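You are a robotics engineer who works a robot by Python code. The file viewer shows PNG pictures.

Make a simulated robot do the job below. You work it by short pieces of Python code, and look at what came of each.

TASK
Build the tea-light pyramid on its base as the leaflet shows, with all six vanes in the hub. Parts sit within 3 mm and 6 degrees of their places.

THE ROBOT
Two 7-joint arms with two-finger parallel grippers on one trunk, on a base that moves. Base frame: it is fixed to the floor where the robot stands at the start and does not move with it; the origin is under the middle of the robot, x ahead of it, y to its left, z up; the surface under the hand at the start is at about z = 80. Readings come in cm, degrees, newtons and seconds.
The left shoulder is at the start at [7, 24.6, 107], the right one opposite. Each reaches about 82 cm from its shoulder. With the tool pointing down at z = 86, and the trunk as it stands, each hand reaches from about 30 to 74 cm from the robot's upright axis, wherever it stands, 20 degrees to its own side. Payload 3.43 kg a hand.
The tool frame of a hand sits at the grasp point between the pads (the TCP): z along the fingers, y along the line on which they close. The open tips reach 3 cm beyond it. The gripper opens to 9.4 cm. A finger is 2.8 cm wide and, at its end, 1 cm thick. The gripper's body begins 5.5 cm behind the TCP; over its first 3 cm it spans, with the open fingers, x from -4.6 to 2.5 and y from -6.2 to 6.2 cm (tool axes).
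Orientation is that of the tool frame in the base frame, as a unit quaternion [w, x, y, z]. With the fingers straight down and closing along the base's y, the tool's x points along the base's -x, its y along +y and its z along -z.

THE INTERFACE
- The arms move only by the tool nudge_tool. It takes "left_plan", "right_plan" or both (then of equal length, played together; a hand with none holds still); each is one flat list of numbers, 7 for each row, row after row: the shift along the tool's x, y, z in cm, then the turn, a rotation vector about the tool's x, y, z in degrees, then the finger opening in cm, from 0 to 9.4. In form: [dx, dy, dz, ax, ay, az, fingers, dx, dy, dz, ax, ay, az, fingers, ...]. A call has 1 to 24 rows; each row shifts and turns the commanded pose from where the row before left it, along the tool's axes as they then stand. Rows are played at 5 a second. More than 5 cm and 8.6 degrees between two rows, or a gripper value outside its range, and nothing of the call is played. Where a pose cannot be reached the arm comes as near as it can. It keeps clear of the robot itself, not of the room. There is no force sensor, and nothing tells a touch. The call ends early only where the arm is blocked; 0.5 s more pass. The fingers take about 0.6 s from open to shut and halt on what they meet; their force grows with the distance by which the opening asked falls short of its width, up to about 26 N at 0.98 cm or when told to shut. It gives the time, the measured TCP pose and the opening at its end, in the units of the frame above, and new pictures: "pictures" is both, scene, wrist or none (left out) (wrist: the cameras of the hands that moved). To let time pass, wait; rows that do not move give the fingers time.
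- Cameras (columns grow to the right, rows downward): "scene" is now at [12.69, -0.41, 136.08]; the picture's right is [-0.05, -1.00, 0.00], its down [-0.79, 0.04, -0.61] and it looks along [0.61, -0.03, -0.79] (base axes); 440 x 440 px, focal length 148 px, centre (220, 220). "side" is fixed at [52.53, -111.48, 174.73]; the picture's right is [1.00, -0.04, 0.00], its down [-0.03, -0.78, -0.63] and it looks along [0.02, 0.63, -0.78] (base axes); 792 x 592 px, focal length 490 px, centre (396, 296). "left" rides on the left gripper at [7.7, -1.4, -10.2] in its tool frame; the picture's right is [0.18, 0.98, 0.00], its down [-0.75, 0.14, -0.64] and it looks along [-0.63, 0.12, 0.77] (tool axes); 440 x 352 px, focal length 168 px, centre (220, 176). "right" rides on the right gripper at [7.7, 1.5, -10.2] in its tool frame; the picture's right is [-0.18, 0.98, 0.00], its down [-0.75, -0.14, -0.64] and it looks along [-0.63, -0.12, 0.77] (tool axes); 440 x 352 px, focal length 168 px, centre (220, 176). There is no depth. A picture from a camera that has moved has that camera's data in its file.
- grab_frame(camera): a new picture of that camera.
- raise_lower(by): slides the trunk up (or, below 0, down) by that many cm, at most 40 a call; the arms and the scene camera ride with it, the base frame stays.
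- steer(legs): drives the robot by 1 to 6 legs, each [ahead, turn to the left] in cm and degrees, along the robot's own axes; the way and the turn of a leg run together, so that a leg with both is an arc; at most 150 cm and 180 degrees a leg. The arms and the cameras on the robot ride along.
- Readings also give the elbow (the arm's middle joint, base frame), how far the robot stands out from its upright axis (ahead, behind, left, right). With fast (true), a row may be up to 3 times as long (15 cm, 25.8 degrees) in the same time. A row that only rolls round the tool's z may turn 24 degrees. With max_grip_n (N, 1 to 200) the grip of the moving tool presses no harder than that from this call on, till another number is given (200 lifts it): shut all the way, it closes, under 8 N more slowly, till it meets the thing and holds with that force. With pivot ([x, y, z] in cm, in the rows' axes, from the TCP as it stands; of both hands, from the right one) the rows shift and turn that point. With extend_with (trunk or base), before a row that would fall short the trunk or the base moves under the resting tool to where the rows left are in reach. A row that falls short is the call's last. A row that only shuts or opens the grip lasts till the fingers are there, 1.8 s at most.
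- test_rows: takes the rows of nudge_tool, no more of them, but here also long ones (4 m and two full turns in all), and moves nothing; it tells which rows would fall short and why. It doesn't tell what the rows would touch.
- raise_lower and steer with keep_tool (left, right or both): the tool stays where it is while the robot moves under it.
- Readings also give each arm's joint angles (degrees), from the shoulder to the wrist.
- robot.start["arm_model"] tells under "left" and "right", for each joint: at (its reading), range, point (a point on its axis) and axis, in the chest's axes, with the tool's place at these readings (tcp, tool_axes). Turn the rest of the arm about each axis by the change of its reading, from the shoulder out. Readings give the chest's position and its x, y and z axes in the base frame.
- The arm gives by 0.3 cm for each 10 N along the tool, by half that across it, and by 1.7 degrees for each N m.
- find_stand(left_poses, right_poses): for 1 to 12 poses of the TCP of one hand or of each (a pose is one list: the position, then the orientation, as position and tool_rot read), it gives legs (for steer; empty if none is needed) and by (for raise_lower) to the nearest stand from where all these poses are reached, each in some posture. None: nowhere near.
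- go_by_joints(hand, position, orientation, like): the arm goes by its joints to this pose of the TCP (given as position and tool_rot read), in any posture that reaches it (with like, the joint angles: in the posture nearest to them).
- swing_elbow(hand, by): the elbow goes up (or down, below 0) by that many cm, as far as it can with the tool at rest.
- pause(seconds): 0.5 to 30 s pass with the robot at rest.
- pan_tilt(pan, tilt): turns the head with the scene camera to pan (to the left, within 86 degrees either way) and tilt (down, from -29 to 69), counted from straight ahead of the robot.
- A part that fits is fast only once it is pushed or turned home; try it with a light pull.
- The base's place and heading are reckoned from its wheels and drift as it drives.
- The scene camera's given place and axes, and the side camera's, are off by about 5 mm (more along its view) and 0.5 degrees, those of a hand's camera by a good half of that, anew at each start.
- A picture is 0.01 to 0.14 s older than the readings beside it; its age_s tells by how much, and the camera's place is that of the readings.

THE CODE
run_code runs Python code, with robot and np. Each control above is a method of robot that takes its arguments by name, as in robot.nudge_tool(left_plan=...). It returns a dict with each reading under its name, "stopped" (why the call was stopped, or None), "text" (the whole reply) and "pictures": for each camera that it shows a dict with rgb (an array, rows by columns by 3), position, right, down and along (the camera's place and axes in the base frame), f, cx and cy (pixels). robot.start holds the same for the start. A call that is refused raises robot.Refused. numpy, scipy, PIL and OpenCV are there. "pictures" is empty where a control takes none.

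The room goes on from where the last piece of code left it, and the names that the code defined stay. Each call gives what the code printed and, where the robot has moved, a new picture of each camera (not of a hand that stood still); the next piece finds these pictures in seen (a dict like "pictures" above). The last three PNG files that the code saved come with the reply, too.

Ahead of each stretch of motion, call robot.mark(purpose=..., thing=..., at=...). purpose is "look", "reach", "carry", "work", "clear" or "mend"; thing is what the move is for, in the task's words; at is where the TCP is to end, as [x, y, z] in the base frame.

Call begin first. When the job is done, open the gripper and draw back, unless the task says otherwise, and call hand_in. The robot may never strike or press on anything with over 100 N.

Request:
begin()

```text
The code runs in /workdir/runs/start0.
clock: 0.0
left_position: [46.7, 19.45, 108.32]
left_tool_rot: [0.0, 0.0, 1.0, 0.0]
left_width: 9.41
left_joint angles: [158.3, 30.4, 36.2, 99.8, -7.7, -97.1, 66.1]
left_elbow: [18.76, 37.94, 129.89]
right_position: [37.21, -20.13, 111.6]
right_tool_rot: [0.001, -0.001, 1.0, 0.001]
right_width: 9.42
right_joint angles: [169.6, 44.5, 42.4, 115.1, -3.8, -109.6, 82.4]
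right_elbow: [13.08, -43.47, 128.25]
trunk travel left (down, up): [-65.0, 19.0]
robot x, y, heading: [-0.17, 0.34, -0.2]
stands out: [52.5, 27.2, 45.6, 51.4]
chest position: [0.07, 0.04, 107.01]
chest axes: [[1.0, 0.0, -0.0001], [0.0, 1.0, 0.0], [0.0001, 0.0, 1.0]]
head pan, tilt: [-3.1, 52.3]
at 0 s; pictures: scene, right, left, side
```

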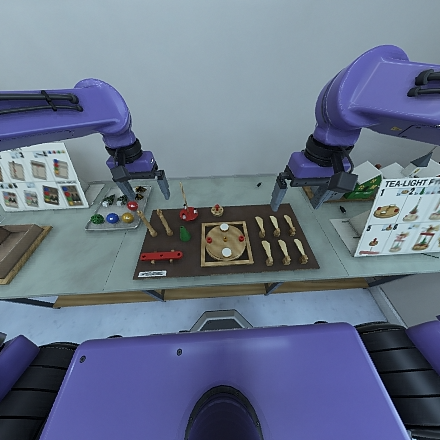

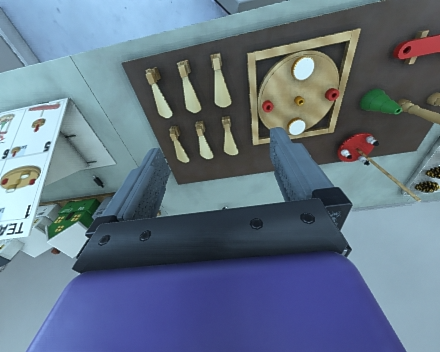

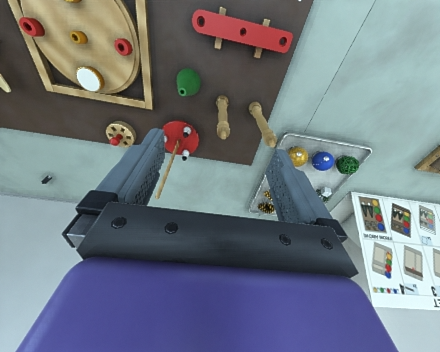

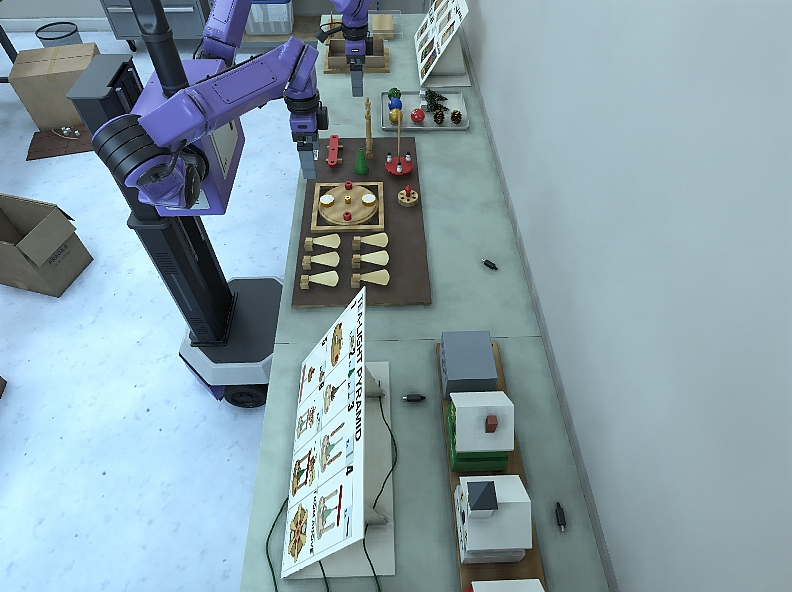

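```python
from PIL import Image
import cv2, json
S=robot.start
print(S.keys())
print(S['text'])
print(S['arm_model'])
for k,p in S['pictures'].items():
    print(k,{a:(b if a!='rgb' else b.shape) for a,b in p.items()})
def crop(p,box,sc,name):
    rgb=p['rgb'] if isinstance(p,dict) else p
    im=Image.fromarray(rgb).crop(box)
    im=im.resize((int(im.width*sc),int(im.height*sc)),Image.LANCZOS)
    im.save(name)
crop(S['pictures']['side'],(260,270,420,592),4,'a.png')
crop(S['pictures']['side'],(280,80,480,320),5,'b.png')
crop(S['pictures']['scene'],(120,170,330,290),6,'c.png')
```

```text
dict_keys(['stopped', 'text', 'clock', 'left_position', 'left_tool_rot', 'left_width', 'left_joint angles', 'left_elbow', 'right_position', 'right_tool_rot', 'right_width', 'right_joint angles', 'right_elbow', 'trunk travel left (down, up)', 'robot x, y, heading', 'stands out', 'chest position', 'chest axes', 'head pan, tilt', 'pictures', 'arm_model'])
clock: 0.0
left_position: [46.7, 19.45, 108.32]
left_tool_rot: [0.0, 0.0, 1.0, 0.0]
left_width: 9.41
left_joint angles: [158.3, 30.4, 36.2, 99.8, -7.7, -97.1, 66.1]
left_elbow: [18.76, 37.94, 129.89]
right_position: [37.21, -20.13, 111.6]
right_tool_rot: [0.001, -0.001, 1.0, 0.001]
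right_width: 9.42
right_joint angles: [169.6, 44.5, 42.4, 115.1, -3.8, -109.6, 82.4]
right_elbow: [13.08, -43.47, 128.25]
trunk travel left (down, up): [-65.0, 19.0]
robot x, y, heading: [-0.17, 0.34, -0.2]
stands out: [52.5, 27.2, 45.6, 51.4]
chest position: [0.07, 0.04, 107.01]
chest axes: [[1.0, 0.0, -0.0001], [0.0, 1.0, 0.0], [0.0001, 0.0, 1.0]]
head pan, tilt: [-3.1, 52.3]
{'left': {'at': [158.3, 30.43, 36.18, 99.77, -7.74, -97.14, 66.07], 'range': [[-66.0, 170.0], [-23.0, 147.0], [-147.0, 147.0], [2.0, 144.0], [-164.0, 164.0], [-164.0, 164.0], [-172.0, 172.0]], 'point': [[6.99, 17.71, 0.01], [6.99, 24.63, 0.01], [9.76, 29.03, 6.97], [18.77, 37.78, 23.14], [28.63, 32.72, 23.8], [46.69, 19.36, 20.24], [46.69, 19.35, 14.74]], 'axis': [[0.0, -1.0, 0.0], [-0.9291, 0.0, 0.3697], [-0.3188, -0.5064, -0.8012], [0.3973, 0.696, -0.5981], [-0.7939, 0.5876, 0.1564], [-0.7917, -0.3514, 0.4997], [-0.0006, 0.0002, 1.0]], 'slides': [False, False, False, False, False, False, False], 'tcp': [46.7, 19.35, 1.24], 'tool_axes': [[-1.0, -0.0004, -0.0006], [-0.0004, 1.0, -0.0002], [0.0006, -0.0002, -1.0]]}, 'right': {'at': [169.6, 44.52, 42.42, 115.13, -3.8, -109.58, 82.39], 'range': [[-66.0, 170.0], [-23.0, 147.0], [-147.0, 147.0], [2.0, 144.0], [-164.0, 164.0], [-164.0, 164.0], [-172.0, 172.0]], 'point': [[6.99, -17.7, 0.01], [6.99, -24.63, 0.01], [8.11, -30.72, 6.1], [13.12, -43.5, 21.3], [21.76, -36.93, 23.63], [37.23, -20.26, 23.69], [37.24, -20.25, 18.19]], 'axis': [[0.0, -1.0, 0.0], [0.9836, 0.0, -0.1804], [0.1286, -0.7012, 0.7013], [-0.5701, 0.5263, 0.6308], [0.68, 0.7332, 0.0028], [0.8592, -0.1128, -0.499], [0.0014, 0.001, -1.0]], 'slides': [False, False, False, False, False, False, False], 'tcp': [37.26, -20.24, 4.69], 'tool_axes': [[-1.0, -0.0017, -0.0014], [-0.0017, 1.0, 0.001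], [0.0014, 0.001, -1.0]]}}
scene {'position': array([ 12.69,  -0.41, 136.08]), 'right': array([-0.0539, -0.9985,  0.    ]), 'down': array([-0.7905,  0.0427, -0.611 ]), 'along': array([ 0.6101, -0.033 , -0.7916]), 'f': 147.6, 'cx': 220.0, 'cy': 220.0, 'age_s': 0.018, 'rgb': (440, 440, 3)}
right {'position': array([ 29.46, -18.82, 121.88]), 'right': array([0.1832, 0.9831, 0.001 ]), 'down': array([ 0.753 , -0.1411,  0.6427]), 'along': array([ 0.632 , -0.117 , -0.7661]), 'f': 168.4, 'cx': 220.0, 'cy': 176.0, 'age_s': 0.028, 'rgb': (352, 440, 3)}
left {'position': array([ 39.09,  18.  , 118.27]), 'right': array([-1.849e-01,  9.827e-01,  6.000e-04]), 'down': array([0.7532, 0.1413, 0.6425]), 'along': array([ 0.6314,  0.1192, -0.7663]), 'f': 168.4, 'cx': 220.0, 'cy': 176.0, 'age_s': 0.039, 'rgb': (352, 440, 3)}
side {'position': array([  52.53, -111.48,  174.73]), 'right': array([ 0.9993, -0.0369,  0.    ]), 'down': array([-0.0287, -0.7768, -0.6291]), 'along': array([ 0.0232,  0.6287, -0.7773]), 'f': 489.8, 'cx': 396.0, 'cy': 296.0, 'age_s': 0.084, 'rgb': (592, 792, 3)}
at 0 s; pictures: a.png, b.png, c.png
```

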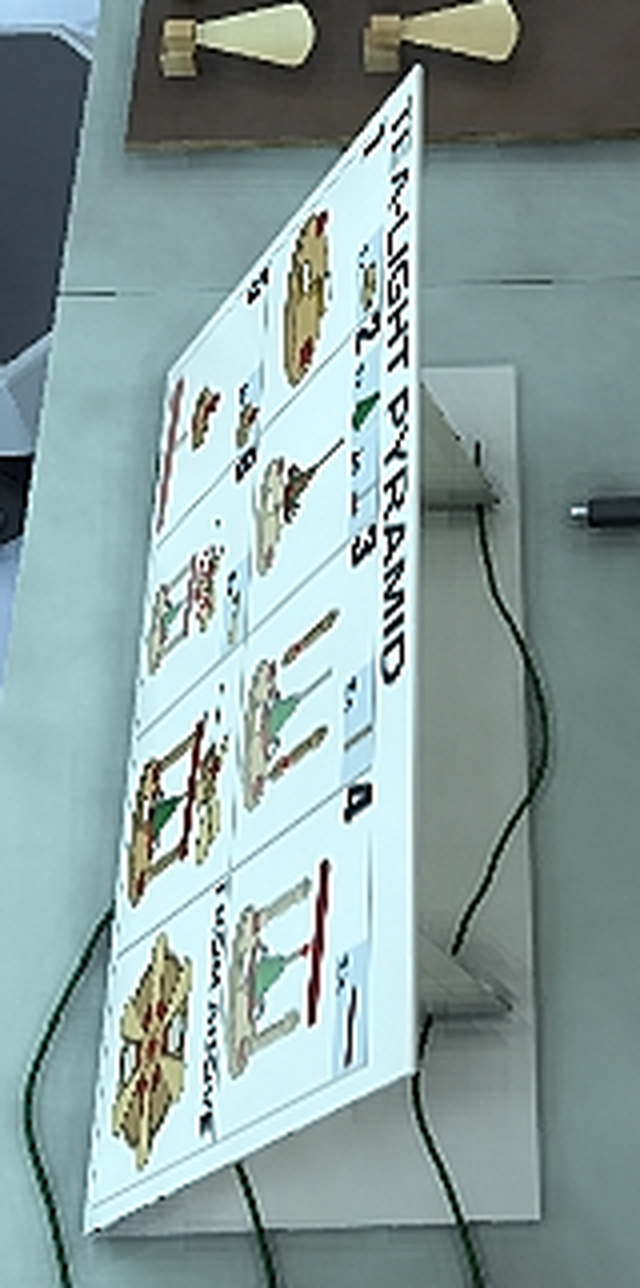

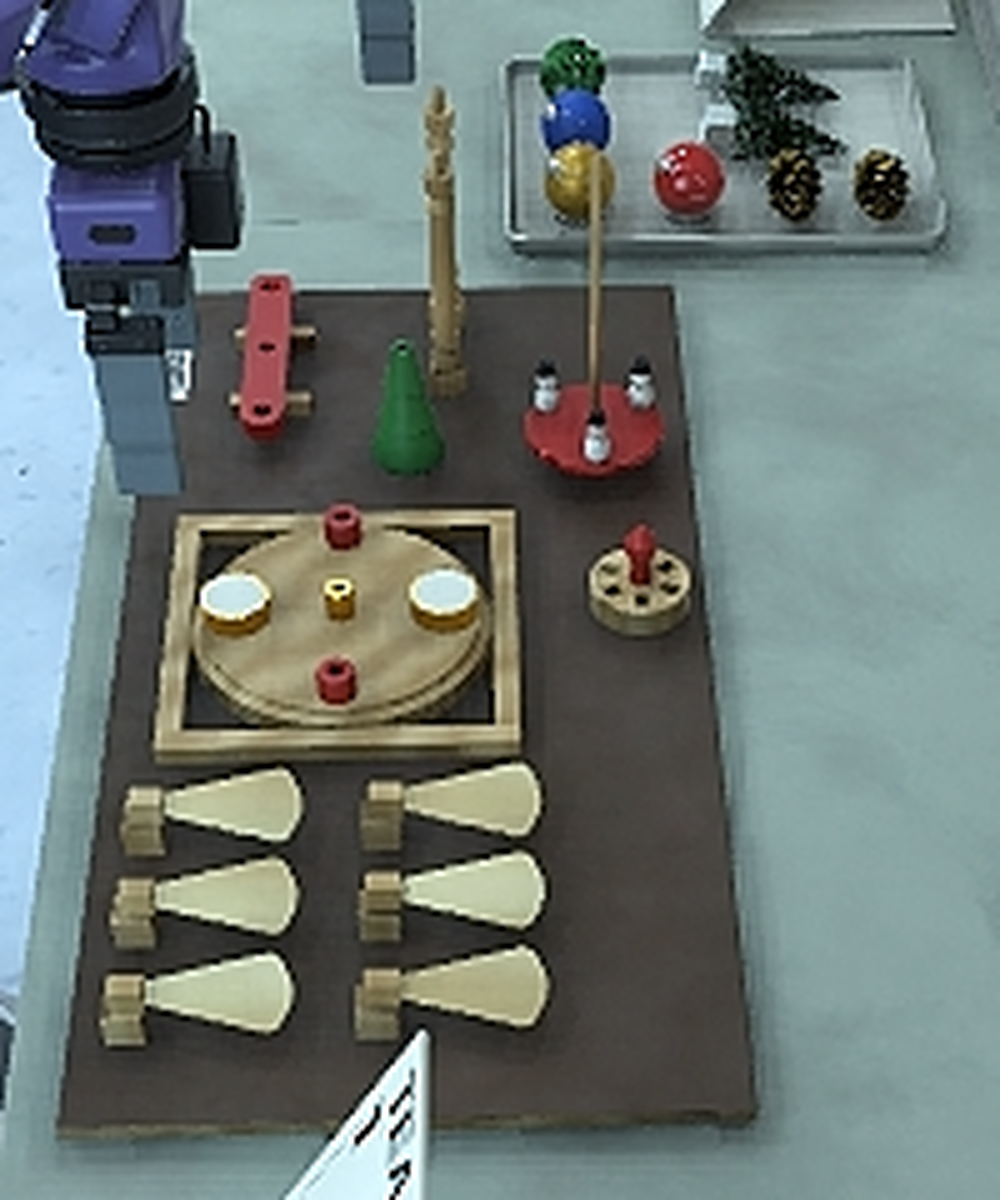

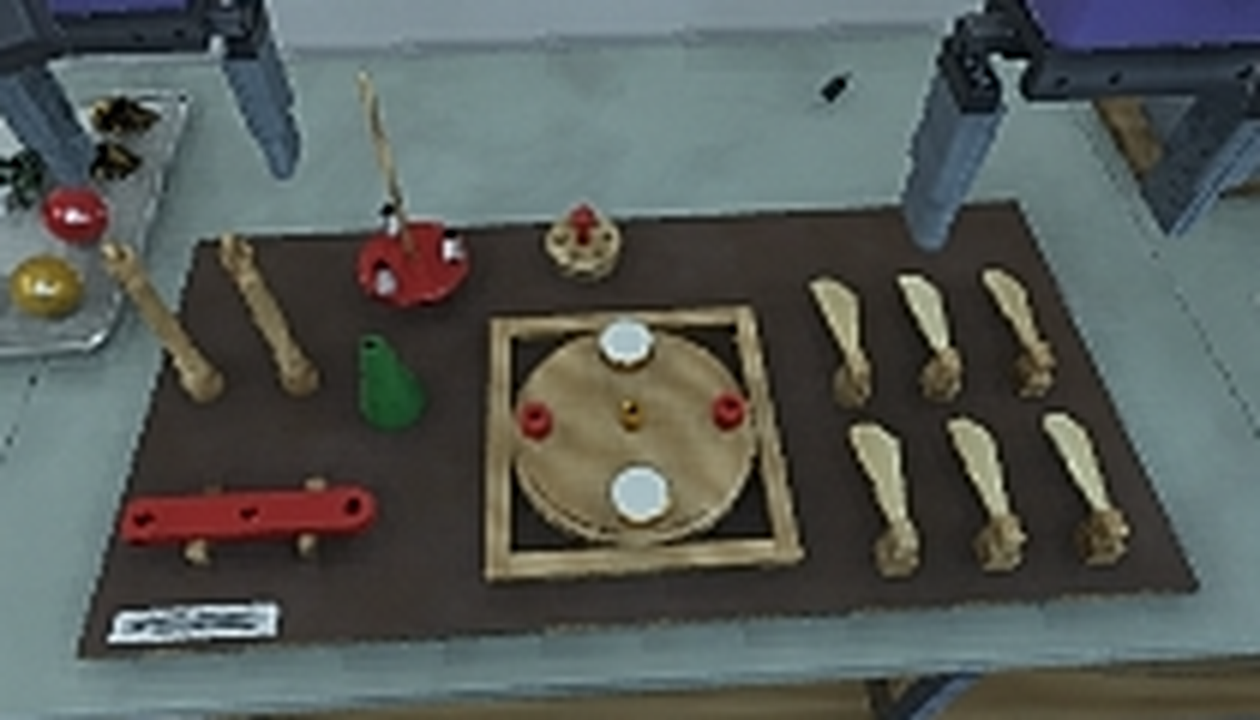

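```python
def ray(p,u,v):
    d=p['along']+p['right']*(u-p['cx'])/p['f']+p['down']*(v-p['cy'])/p['f']
    return d/np.linalg.norm(d)
def onz(p,u,v,z):
    d=ray(p,u,v); t=(z-p['position'][2])/d[2]
    return p['position']+t*d
def proj(p,X):
    X=np.asarray(X,float)-p['position']
    z=X@p['along']
    return np.stack([p['cx']+p['f']*(X@p['right'])/z,p['cy']+p['f']*(X@p['down'])/z],-1)
def tri(obs):
    A=np.zeros((3,3));b=np.zeros(3)
    for p,u,v in obs:
        d=ray(p,u,v);M=np.eye(3)-np.outer(d,d)
        A+=M;b+=M@p['position']
    X=np.linalg.solve(A,b)
    return X,[np.round(proj(p,X)-[u,v],1) for p,u,v in obs]
P0=S['pictures']
print(tri([(P0['side'],365,287),(P0['scene'],382,178)]))
print(onz(P0['side'],282,578,81))
robot.mark(purpose="look",thing="leaflet",at=S['right_position'])
r=robot.pan_tilt(pan=-55,tilt=35)
L1=r['pictures']['scene']
crop(L1,(120,120,340,340),5,'a.png')
```

```text
(array([ 49.14365468, -54.24685468, 106.92341457]), [array([ 0.6, -0.4]), array([0.3, 0.3])])
[ 33.94778978 -95.8474225   81.        ]
at 2 s; pictures: scene, side, a.png
```

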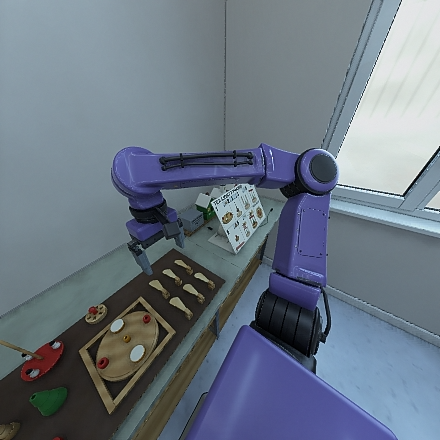

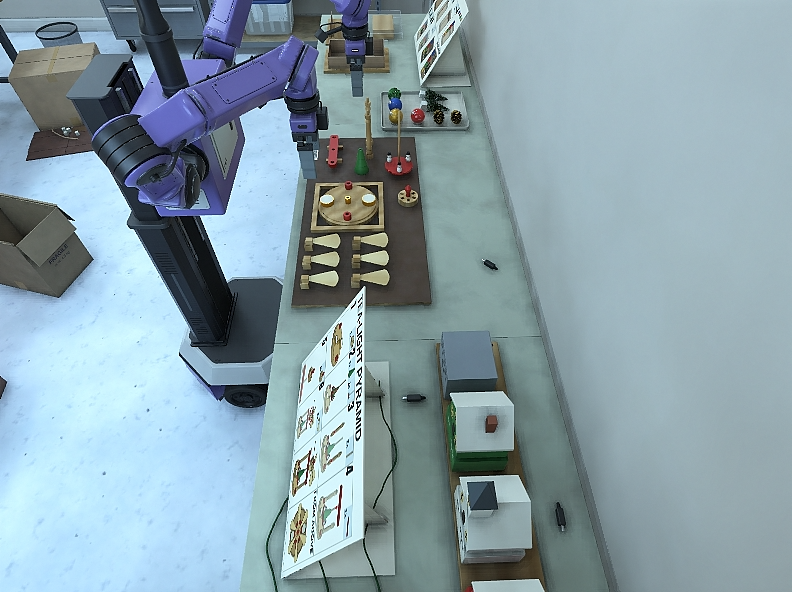

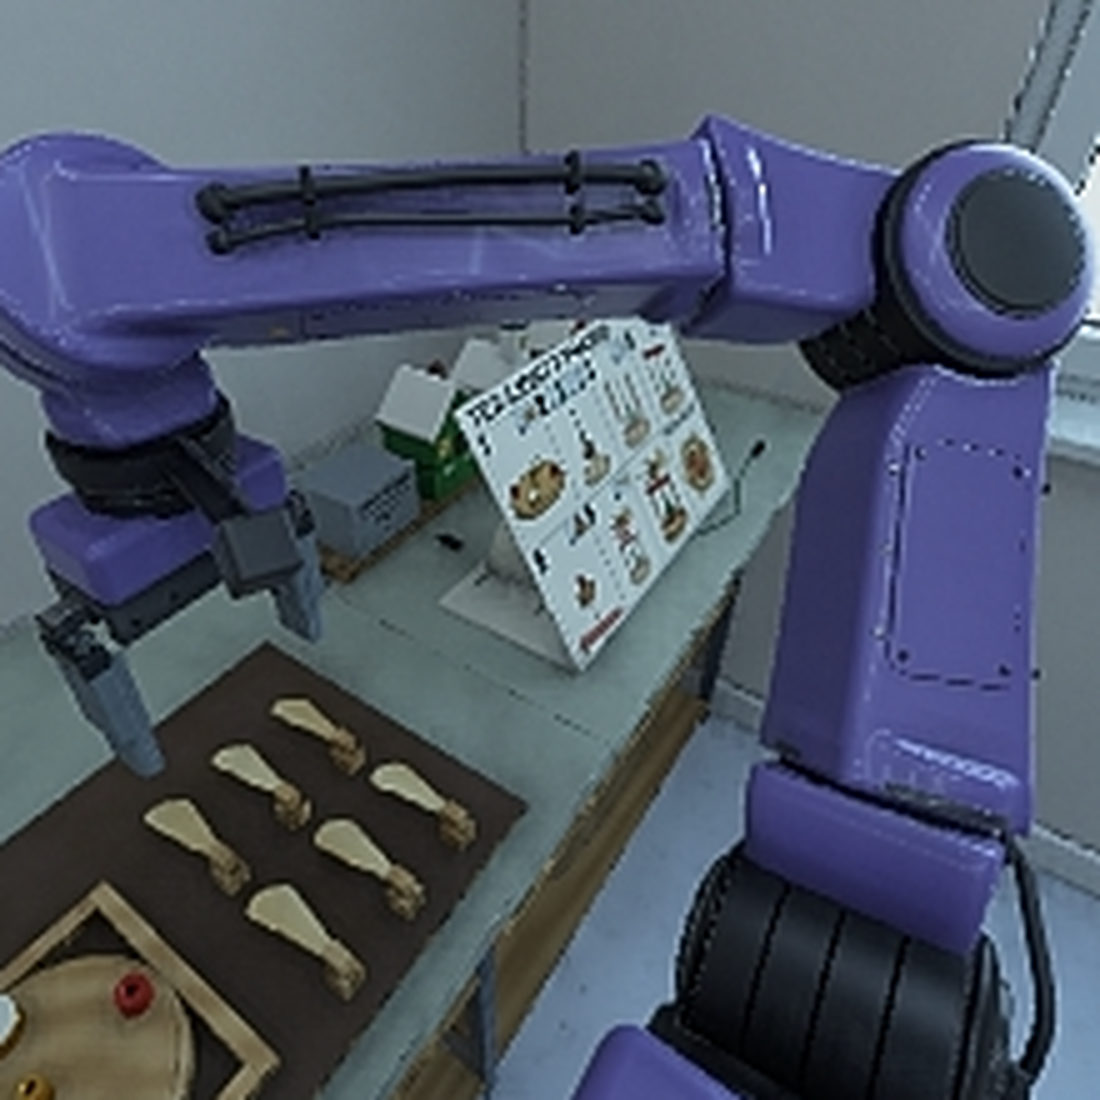

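```python
def grab(cam,n=1):
    ims=[]
    for i in range(n):
        r=robot.grab_frame(camera=cam)
        p=r['pictures'][cam]
        ims.append(p['rgb'].astype(float))
    q=dict(p); q['rgb']=np.clip(np.mean(ims,0)+.5,0,255).astype(np.uint8); q['f32']=np.mean(ims,0); q['sd']=np.std(ims,0).mean()
    return q
sd=grab('side',6); print(sd['sd'])
src=np.float32([[364.8,286],[363.8,539],[281.5,578],[301.5,363]])
W,H=1500,1000
dst=np.float32([[20,20],[W-20,20],[W-20,H-20],[20,H-20]])
M=cv2.getPerspectiveTransform(src,dst)
Image.fromarray(cv2.warpPerspective(sd['rgb'],M,(W,H),flags=cv2.INTER_LANCZOS4)).save('a.png')
crop(P0['scene'],(350,170,440,262),11,'b.png')
crop(P0['right'],(0,90,80,245),7,'c.png')
```

```text
0.6769140174979482
at 2 s; pictures: a.png, b.png, c.png
```

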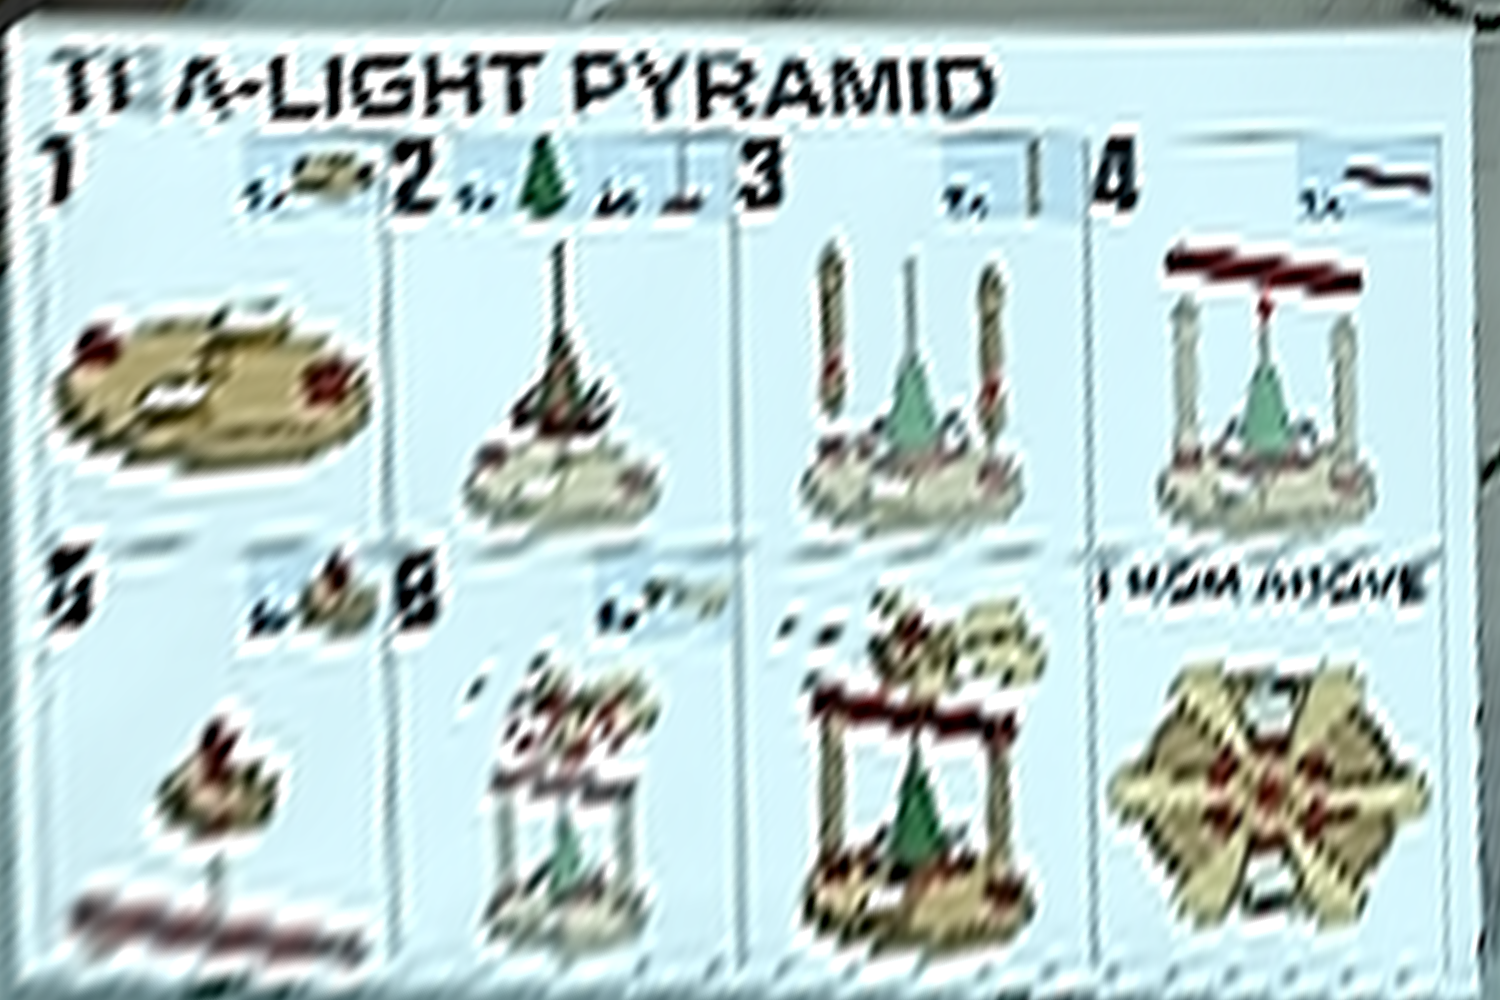

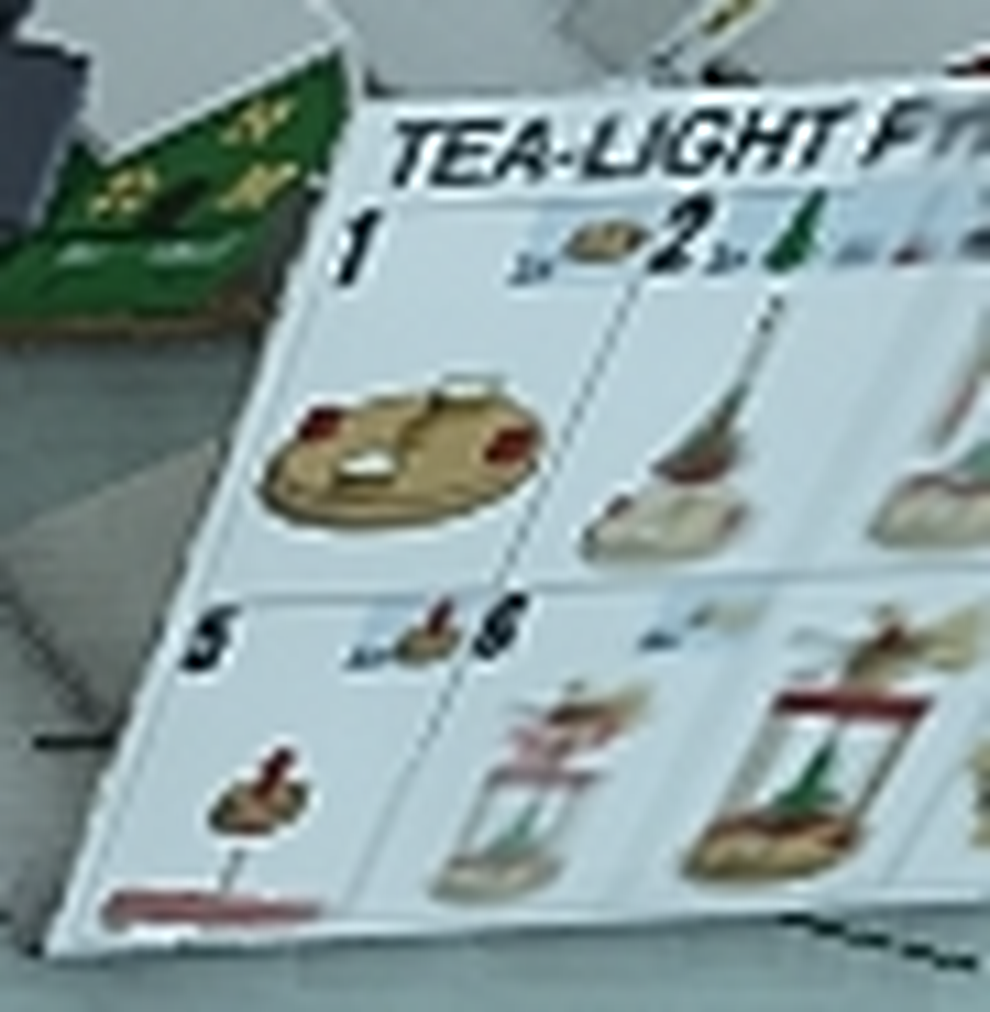

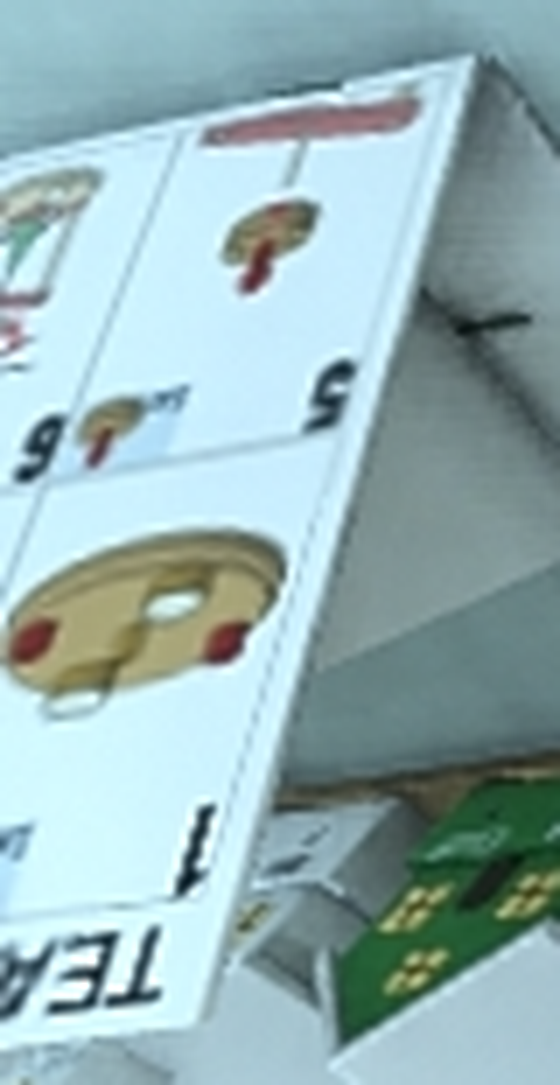

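```python
Lh=grab('left',8); Rh=grab('right',8)
crop(Lh,(90,0,320,205),6,'a.png')
crop(Rh,(130,35,260,175),9,'b.png')
crop(Rh,(240,10,440,210),6.5,'c.png')
```

```text
at 2 s; pictures: a.png, b.png, c.png
```

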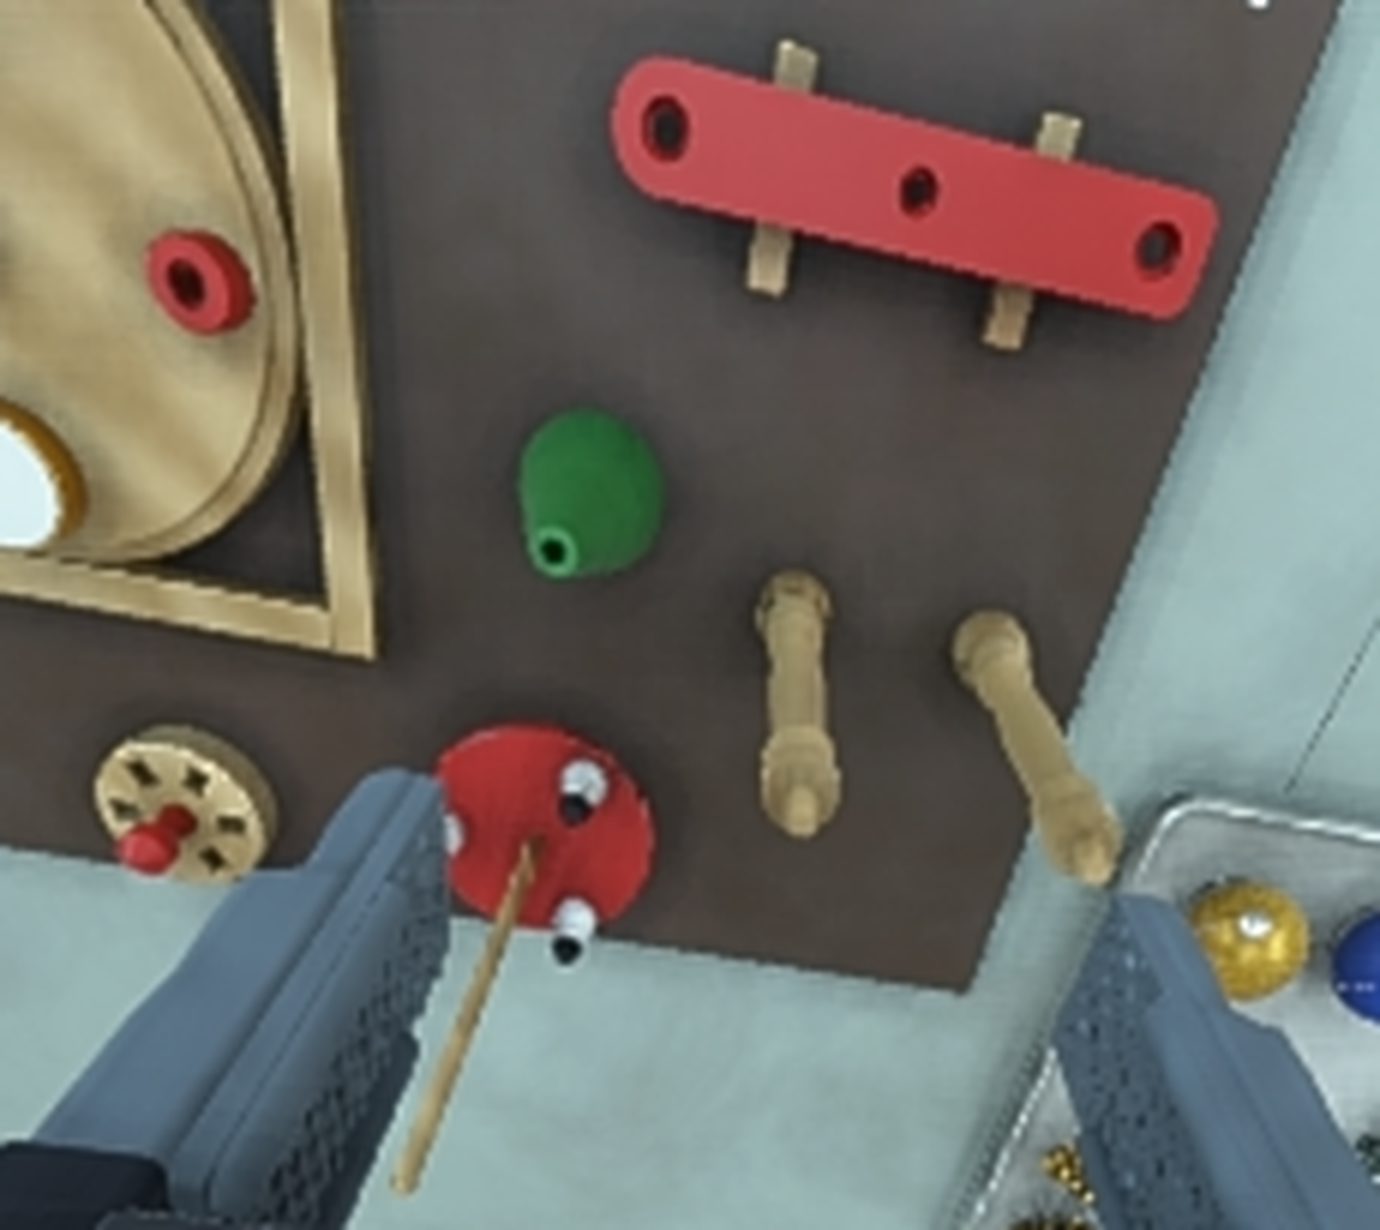

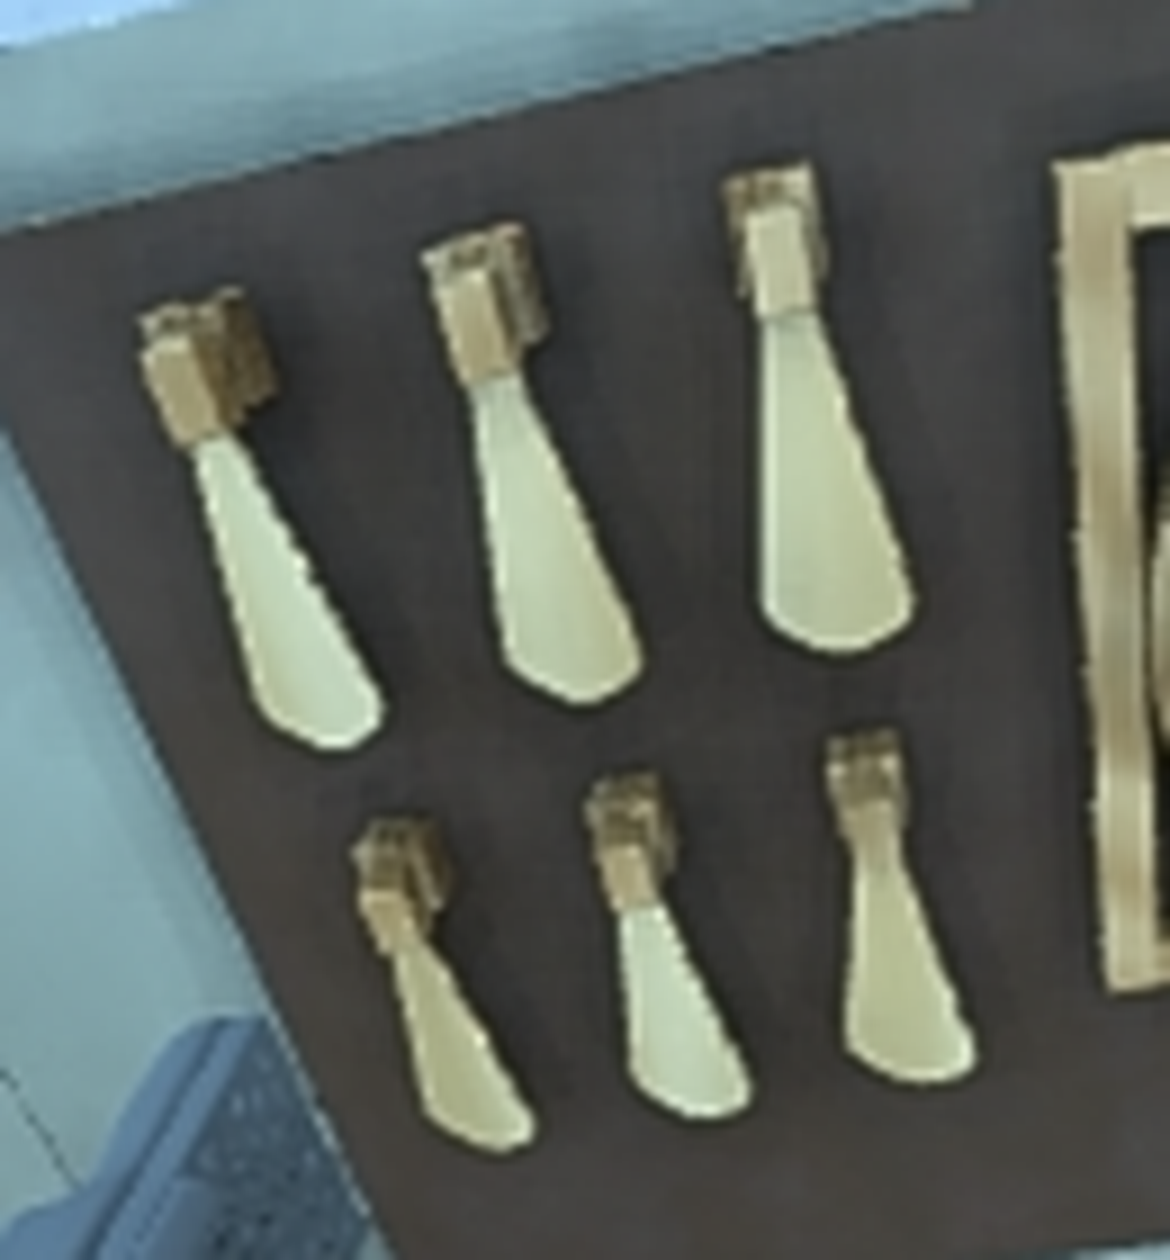

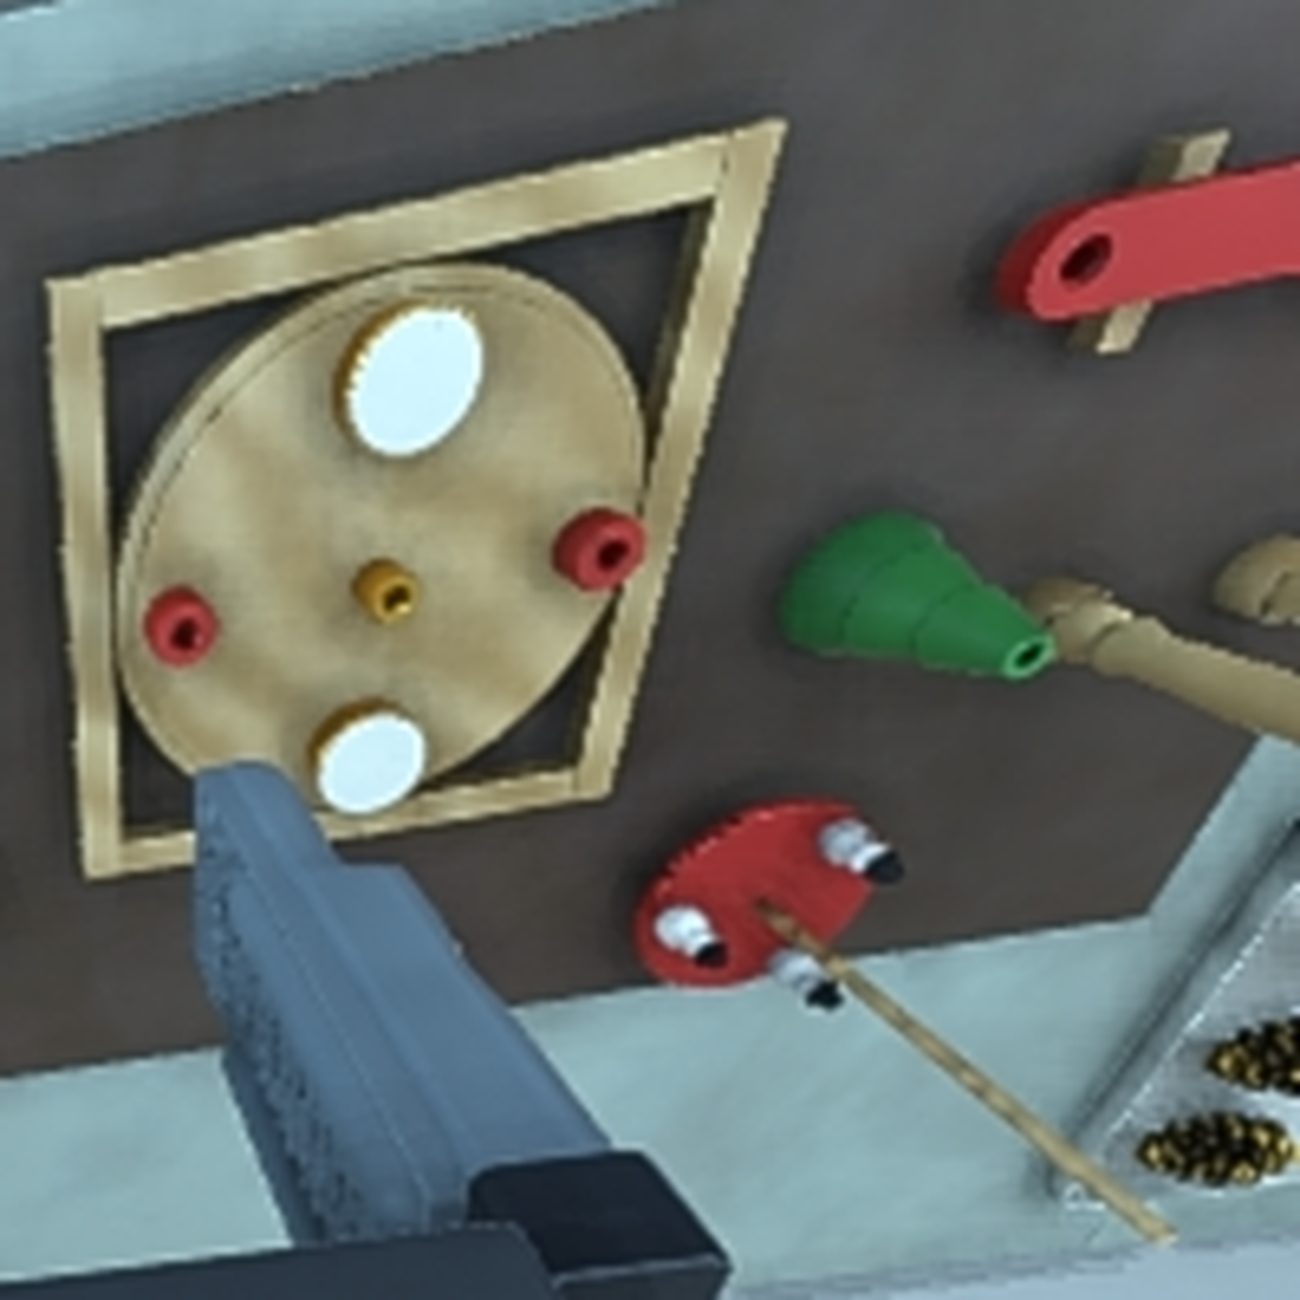

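```python
np.set_printoptions(precision=2,suppress=True,linewidth=160)
def S_(x,y): return (sd,280+x/5,80+y/5)
F={
'sockL':[(Lh,120.8,47.2),(Rh,334.2,94.9),S_(343,514)],
'tree':[(Lh,182.2,91.8),(Rh,398.3,110.8),S_(401,346)],
'barR':[(Lh,200.8,21.3),(Rh,407.1,49.5),S_(262,410)],
'barC':[(Lh,243,31.7),S_(267,347)],
'barL':[(Lh,283,41.3),S_(270,286)],
'sptop':[(Lh,157.2,197.8),(Rh,419.2,199.5),S_(597,155)],
'spbase':[(Lh,178.8,140.5),(Rh,357.7,149.7)],
'post1':[(Lh,223.5,136.7),S_(438,150)],
'post2':[(Lh,272.7,144.7),S_(438,90)],
'knob':[(Lh,114.3,141),S_(640,540)],
'frame':[(Lh,152.7,109.7),(Rh,333.8,132.5),S_(516,510)],
'mat':[(Lh,251.3,165.5),(Rh,416.9,150.6),S_(672,287)],
'sockR':[(Lh,27.5,26),(Rh,268.5,107.5),S_(336,668)],
'bear':[(Lh,75.5,38),(Rh,301.1,102.5),S_(339,587)],
}
for k,o in F.items():
    print(k,*tri(o), ' | hands only', tri(o[:2])[0])
crop(Lh,(0,0,160,120),8,'a.png')
crop(sd,(295,225,400,295),12,'b.png')
crop(sd,(345,90,425,215),10,'c.png')
```

```text
sockL [43.17  2.88 85.16] [array([-1.5, -2.2]), array([2.8, 0.8]), array([0.4, 1.5])]  | hands only [43.36  2.74 84.34]
tree [46.78 13.27 89.31] [array([-0.9, -1.5]), array([3.4, 0.1]), array([0.8, 1.2])]  | hands only [47.1  13.32 88.58]
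barR [37.87 14.77 83.88] [array([-0.6, -2.2]), array([3.5, 0.5]), array([0.4, 1.5])]  | hands only [37.96 14.84 83.01]
barC [37.95 21.4  84.35] [array([ 0.1, -1.2]), array([ 0.4, -0. ])]  | hands only [37.95 21.4  84.35]
barL [37.88 27.85 84.5 ] [array([ 0.3, -1.2]), array([ 0.5, -0.1])]  | hands only [37.88 27.85 84.5 ]
sptop [ 58.17  12.41 101.83] [array([-0.6, -0.6]), array([3.5, 0.9]), array([0.5, 1.2])]  | hands only [ 58.56  12.4  101.43]
spbase [58.69 12.28 83.94] [array([ 0.1, -0.4]), array([-0.1,  0.4])]  | hands only [58.69 12.28 83.94]
post1 [49.1  20.37 98.03] [array([0. , 0.3]), array([-0.1,  0.1])]  | hands only [49.1  20.37 98.03]
post2 [49.1  27.23 97.92] [array([0. , 0.3]), array([-0.1,  0.1])]  | hands only [49.1  27.23 97.92]
knob [60.05 -0.74 86.26] [array([-0. , -0.2]), array([ 0.1, -0.1])]  | hands only [60.05 -0.74 86.26]
frame [53.23  6.3  82.65] [array([-1. , -0.9]), array([2.2, 0.1]), array([0.5, 1. ])]  | hands only [53.63  6.26 81.86]
mat [64.05 31.22 81.4 ] [array([-0.4, -0.7]), array([1.8, 0.2]), array([0.4, 0.5])]  | hands only [64.67 31.69 80.6 ]
sockR [ 43.14 -10.31  85.16] [array([-3.5, -2.4]), array([2.5, 0.3]), array([0.5, 1.5])]  | hands only [ 43.38 -10.65  84.28]
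bear [43.25 -3.69 85.32] [array([-2.6, -2.5]), array([2.6, 0. ]), array([0.8, 1.3])]  | hands only [43.52 -3.89 84.51]
at 2 s; pictures: a.png, b.png, c.png
```

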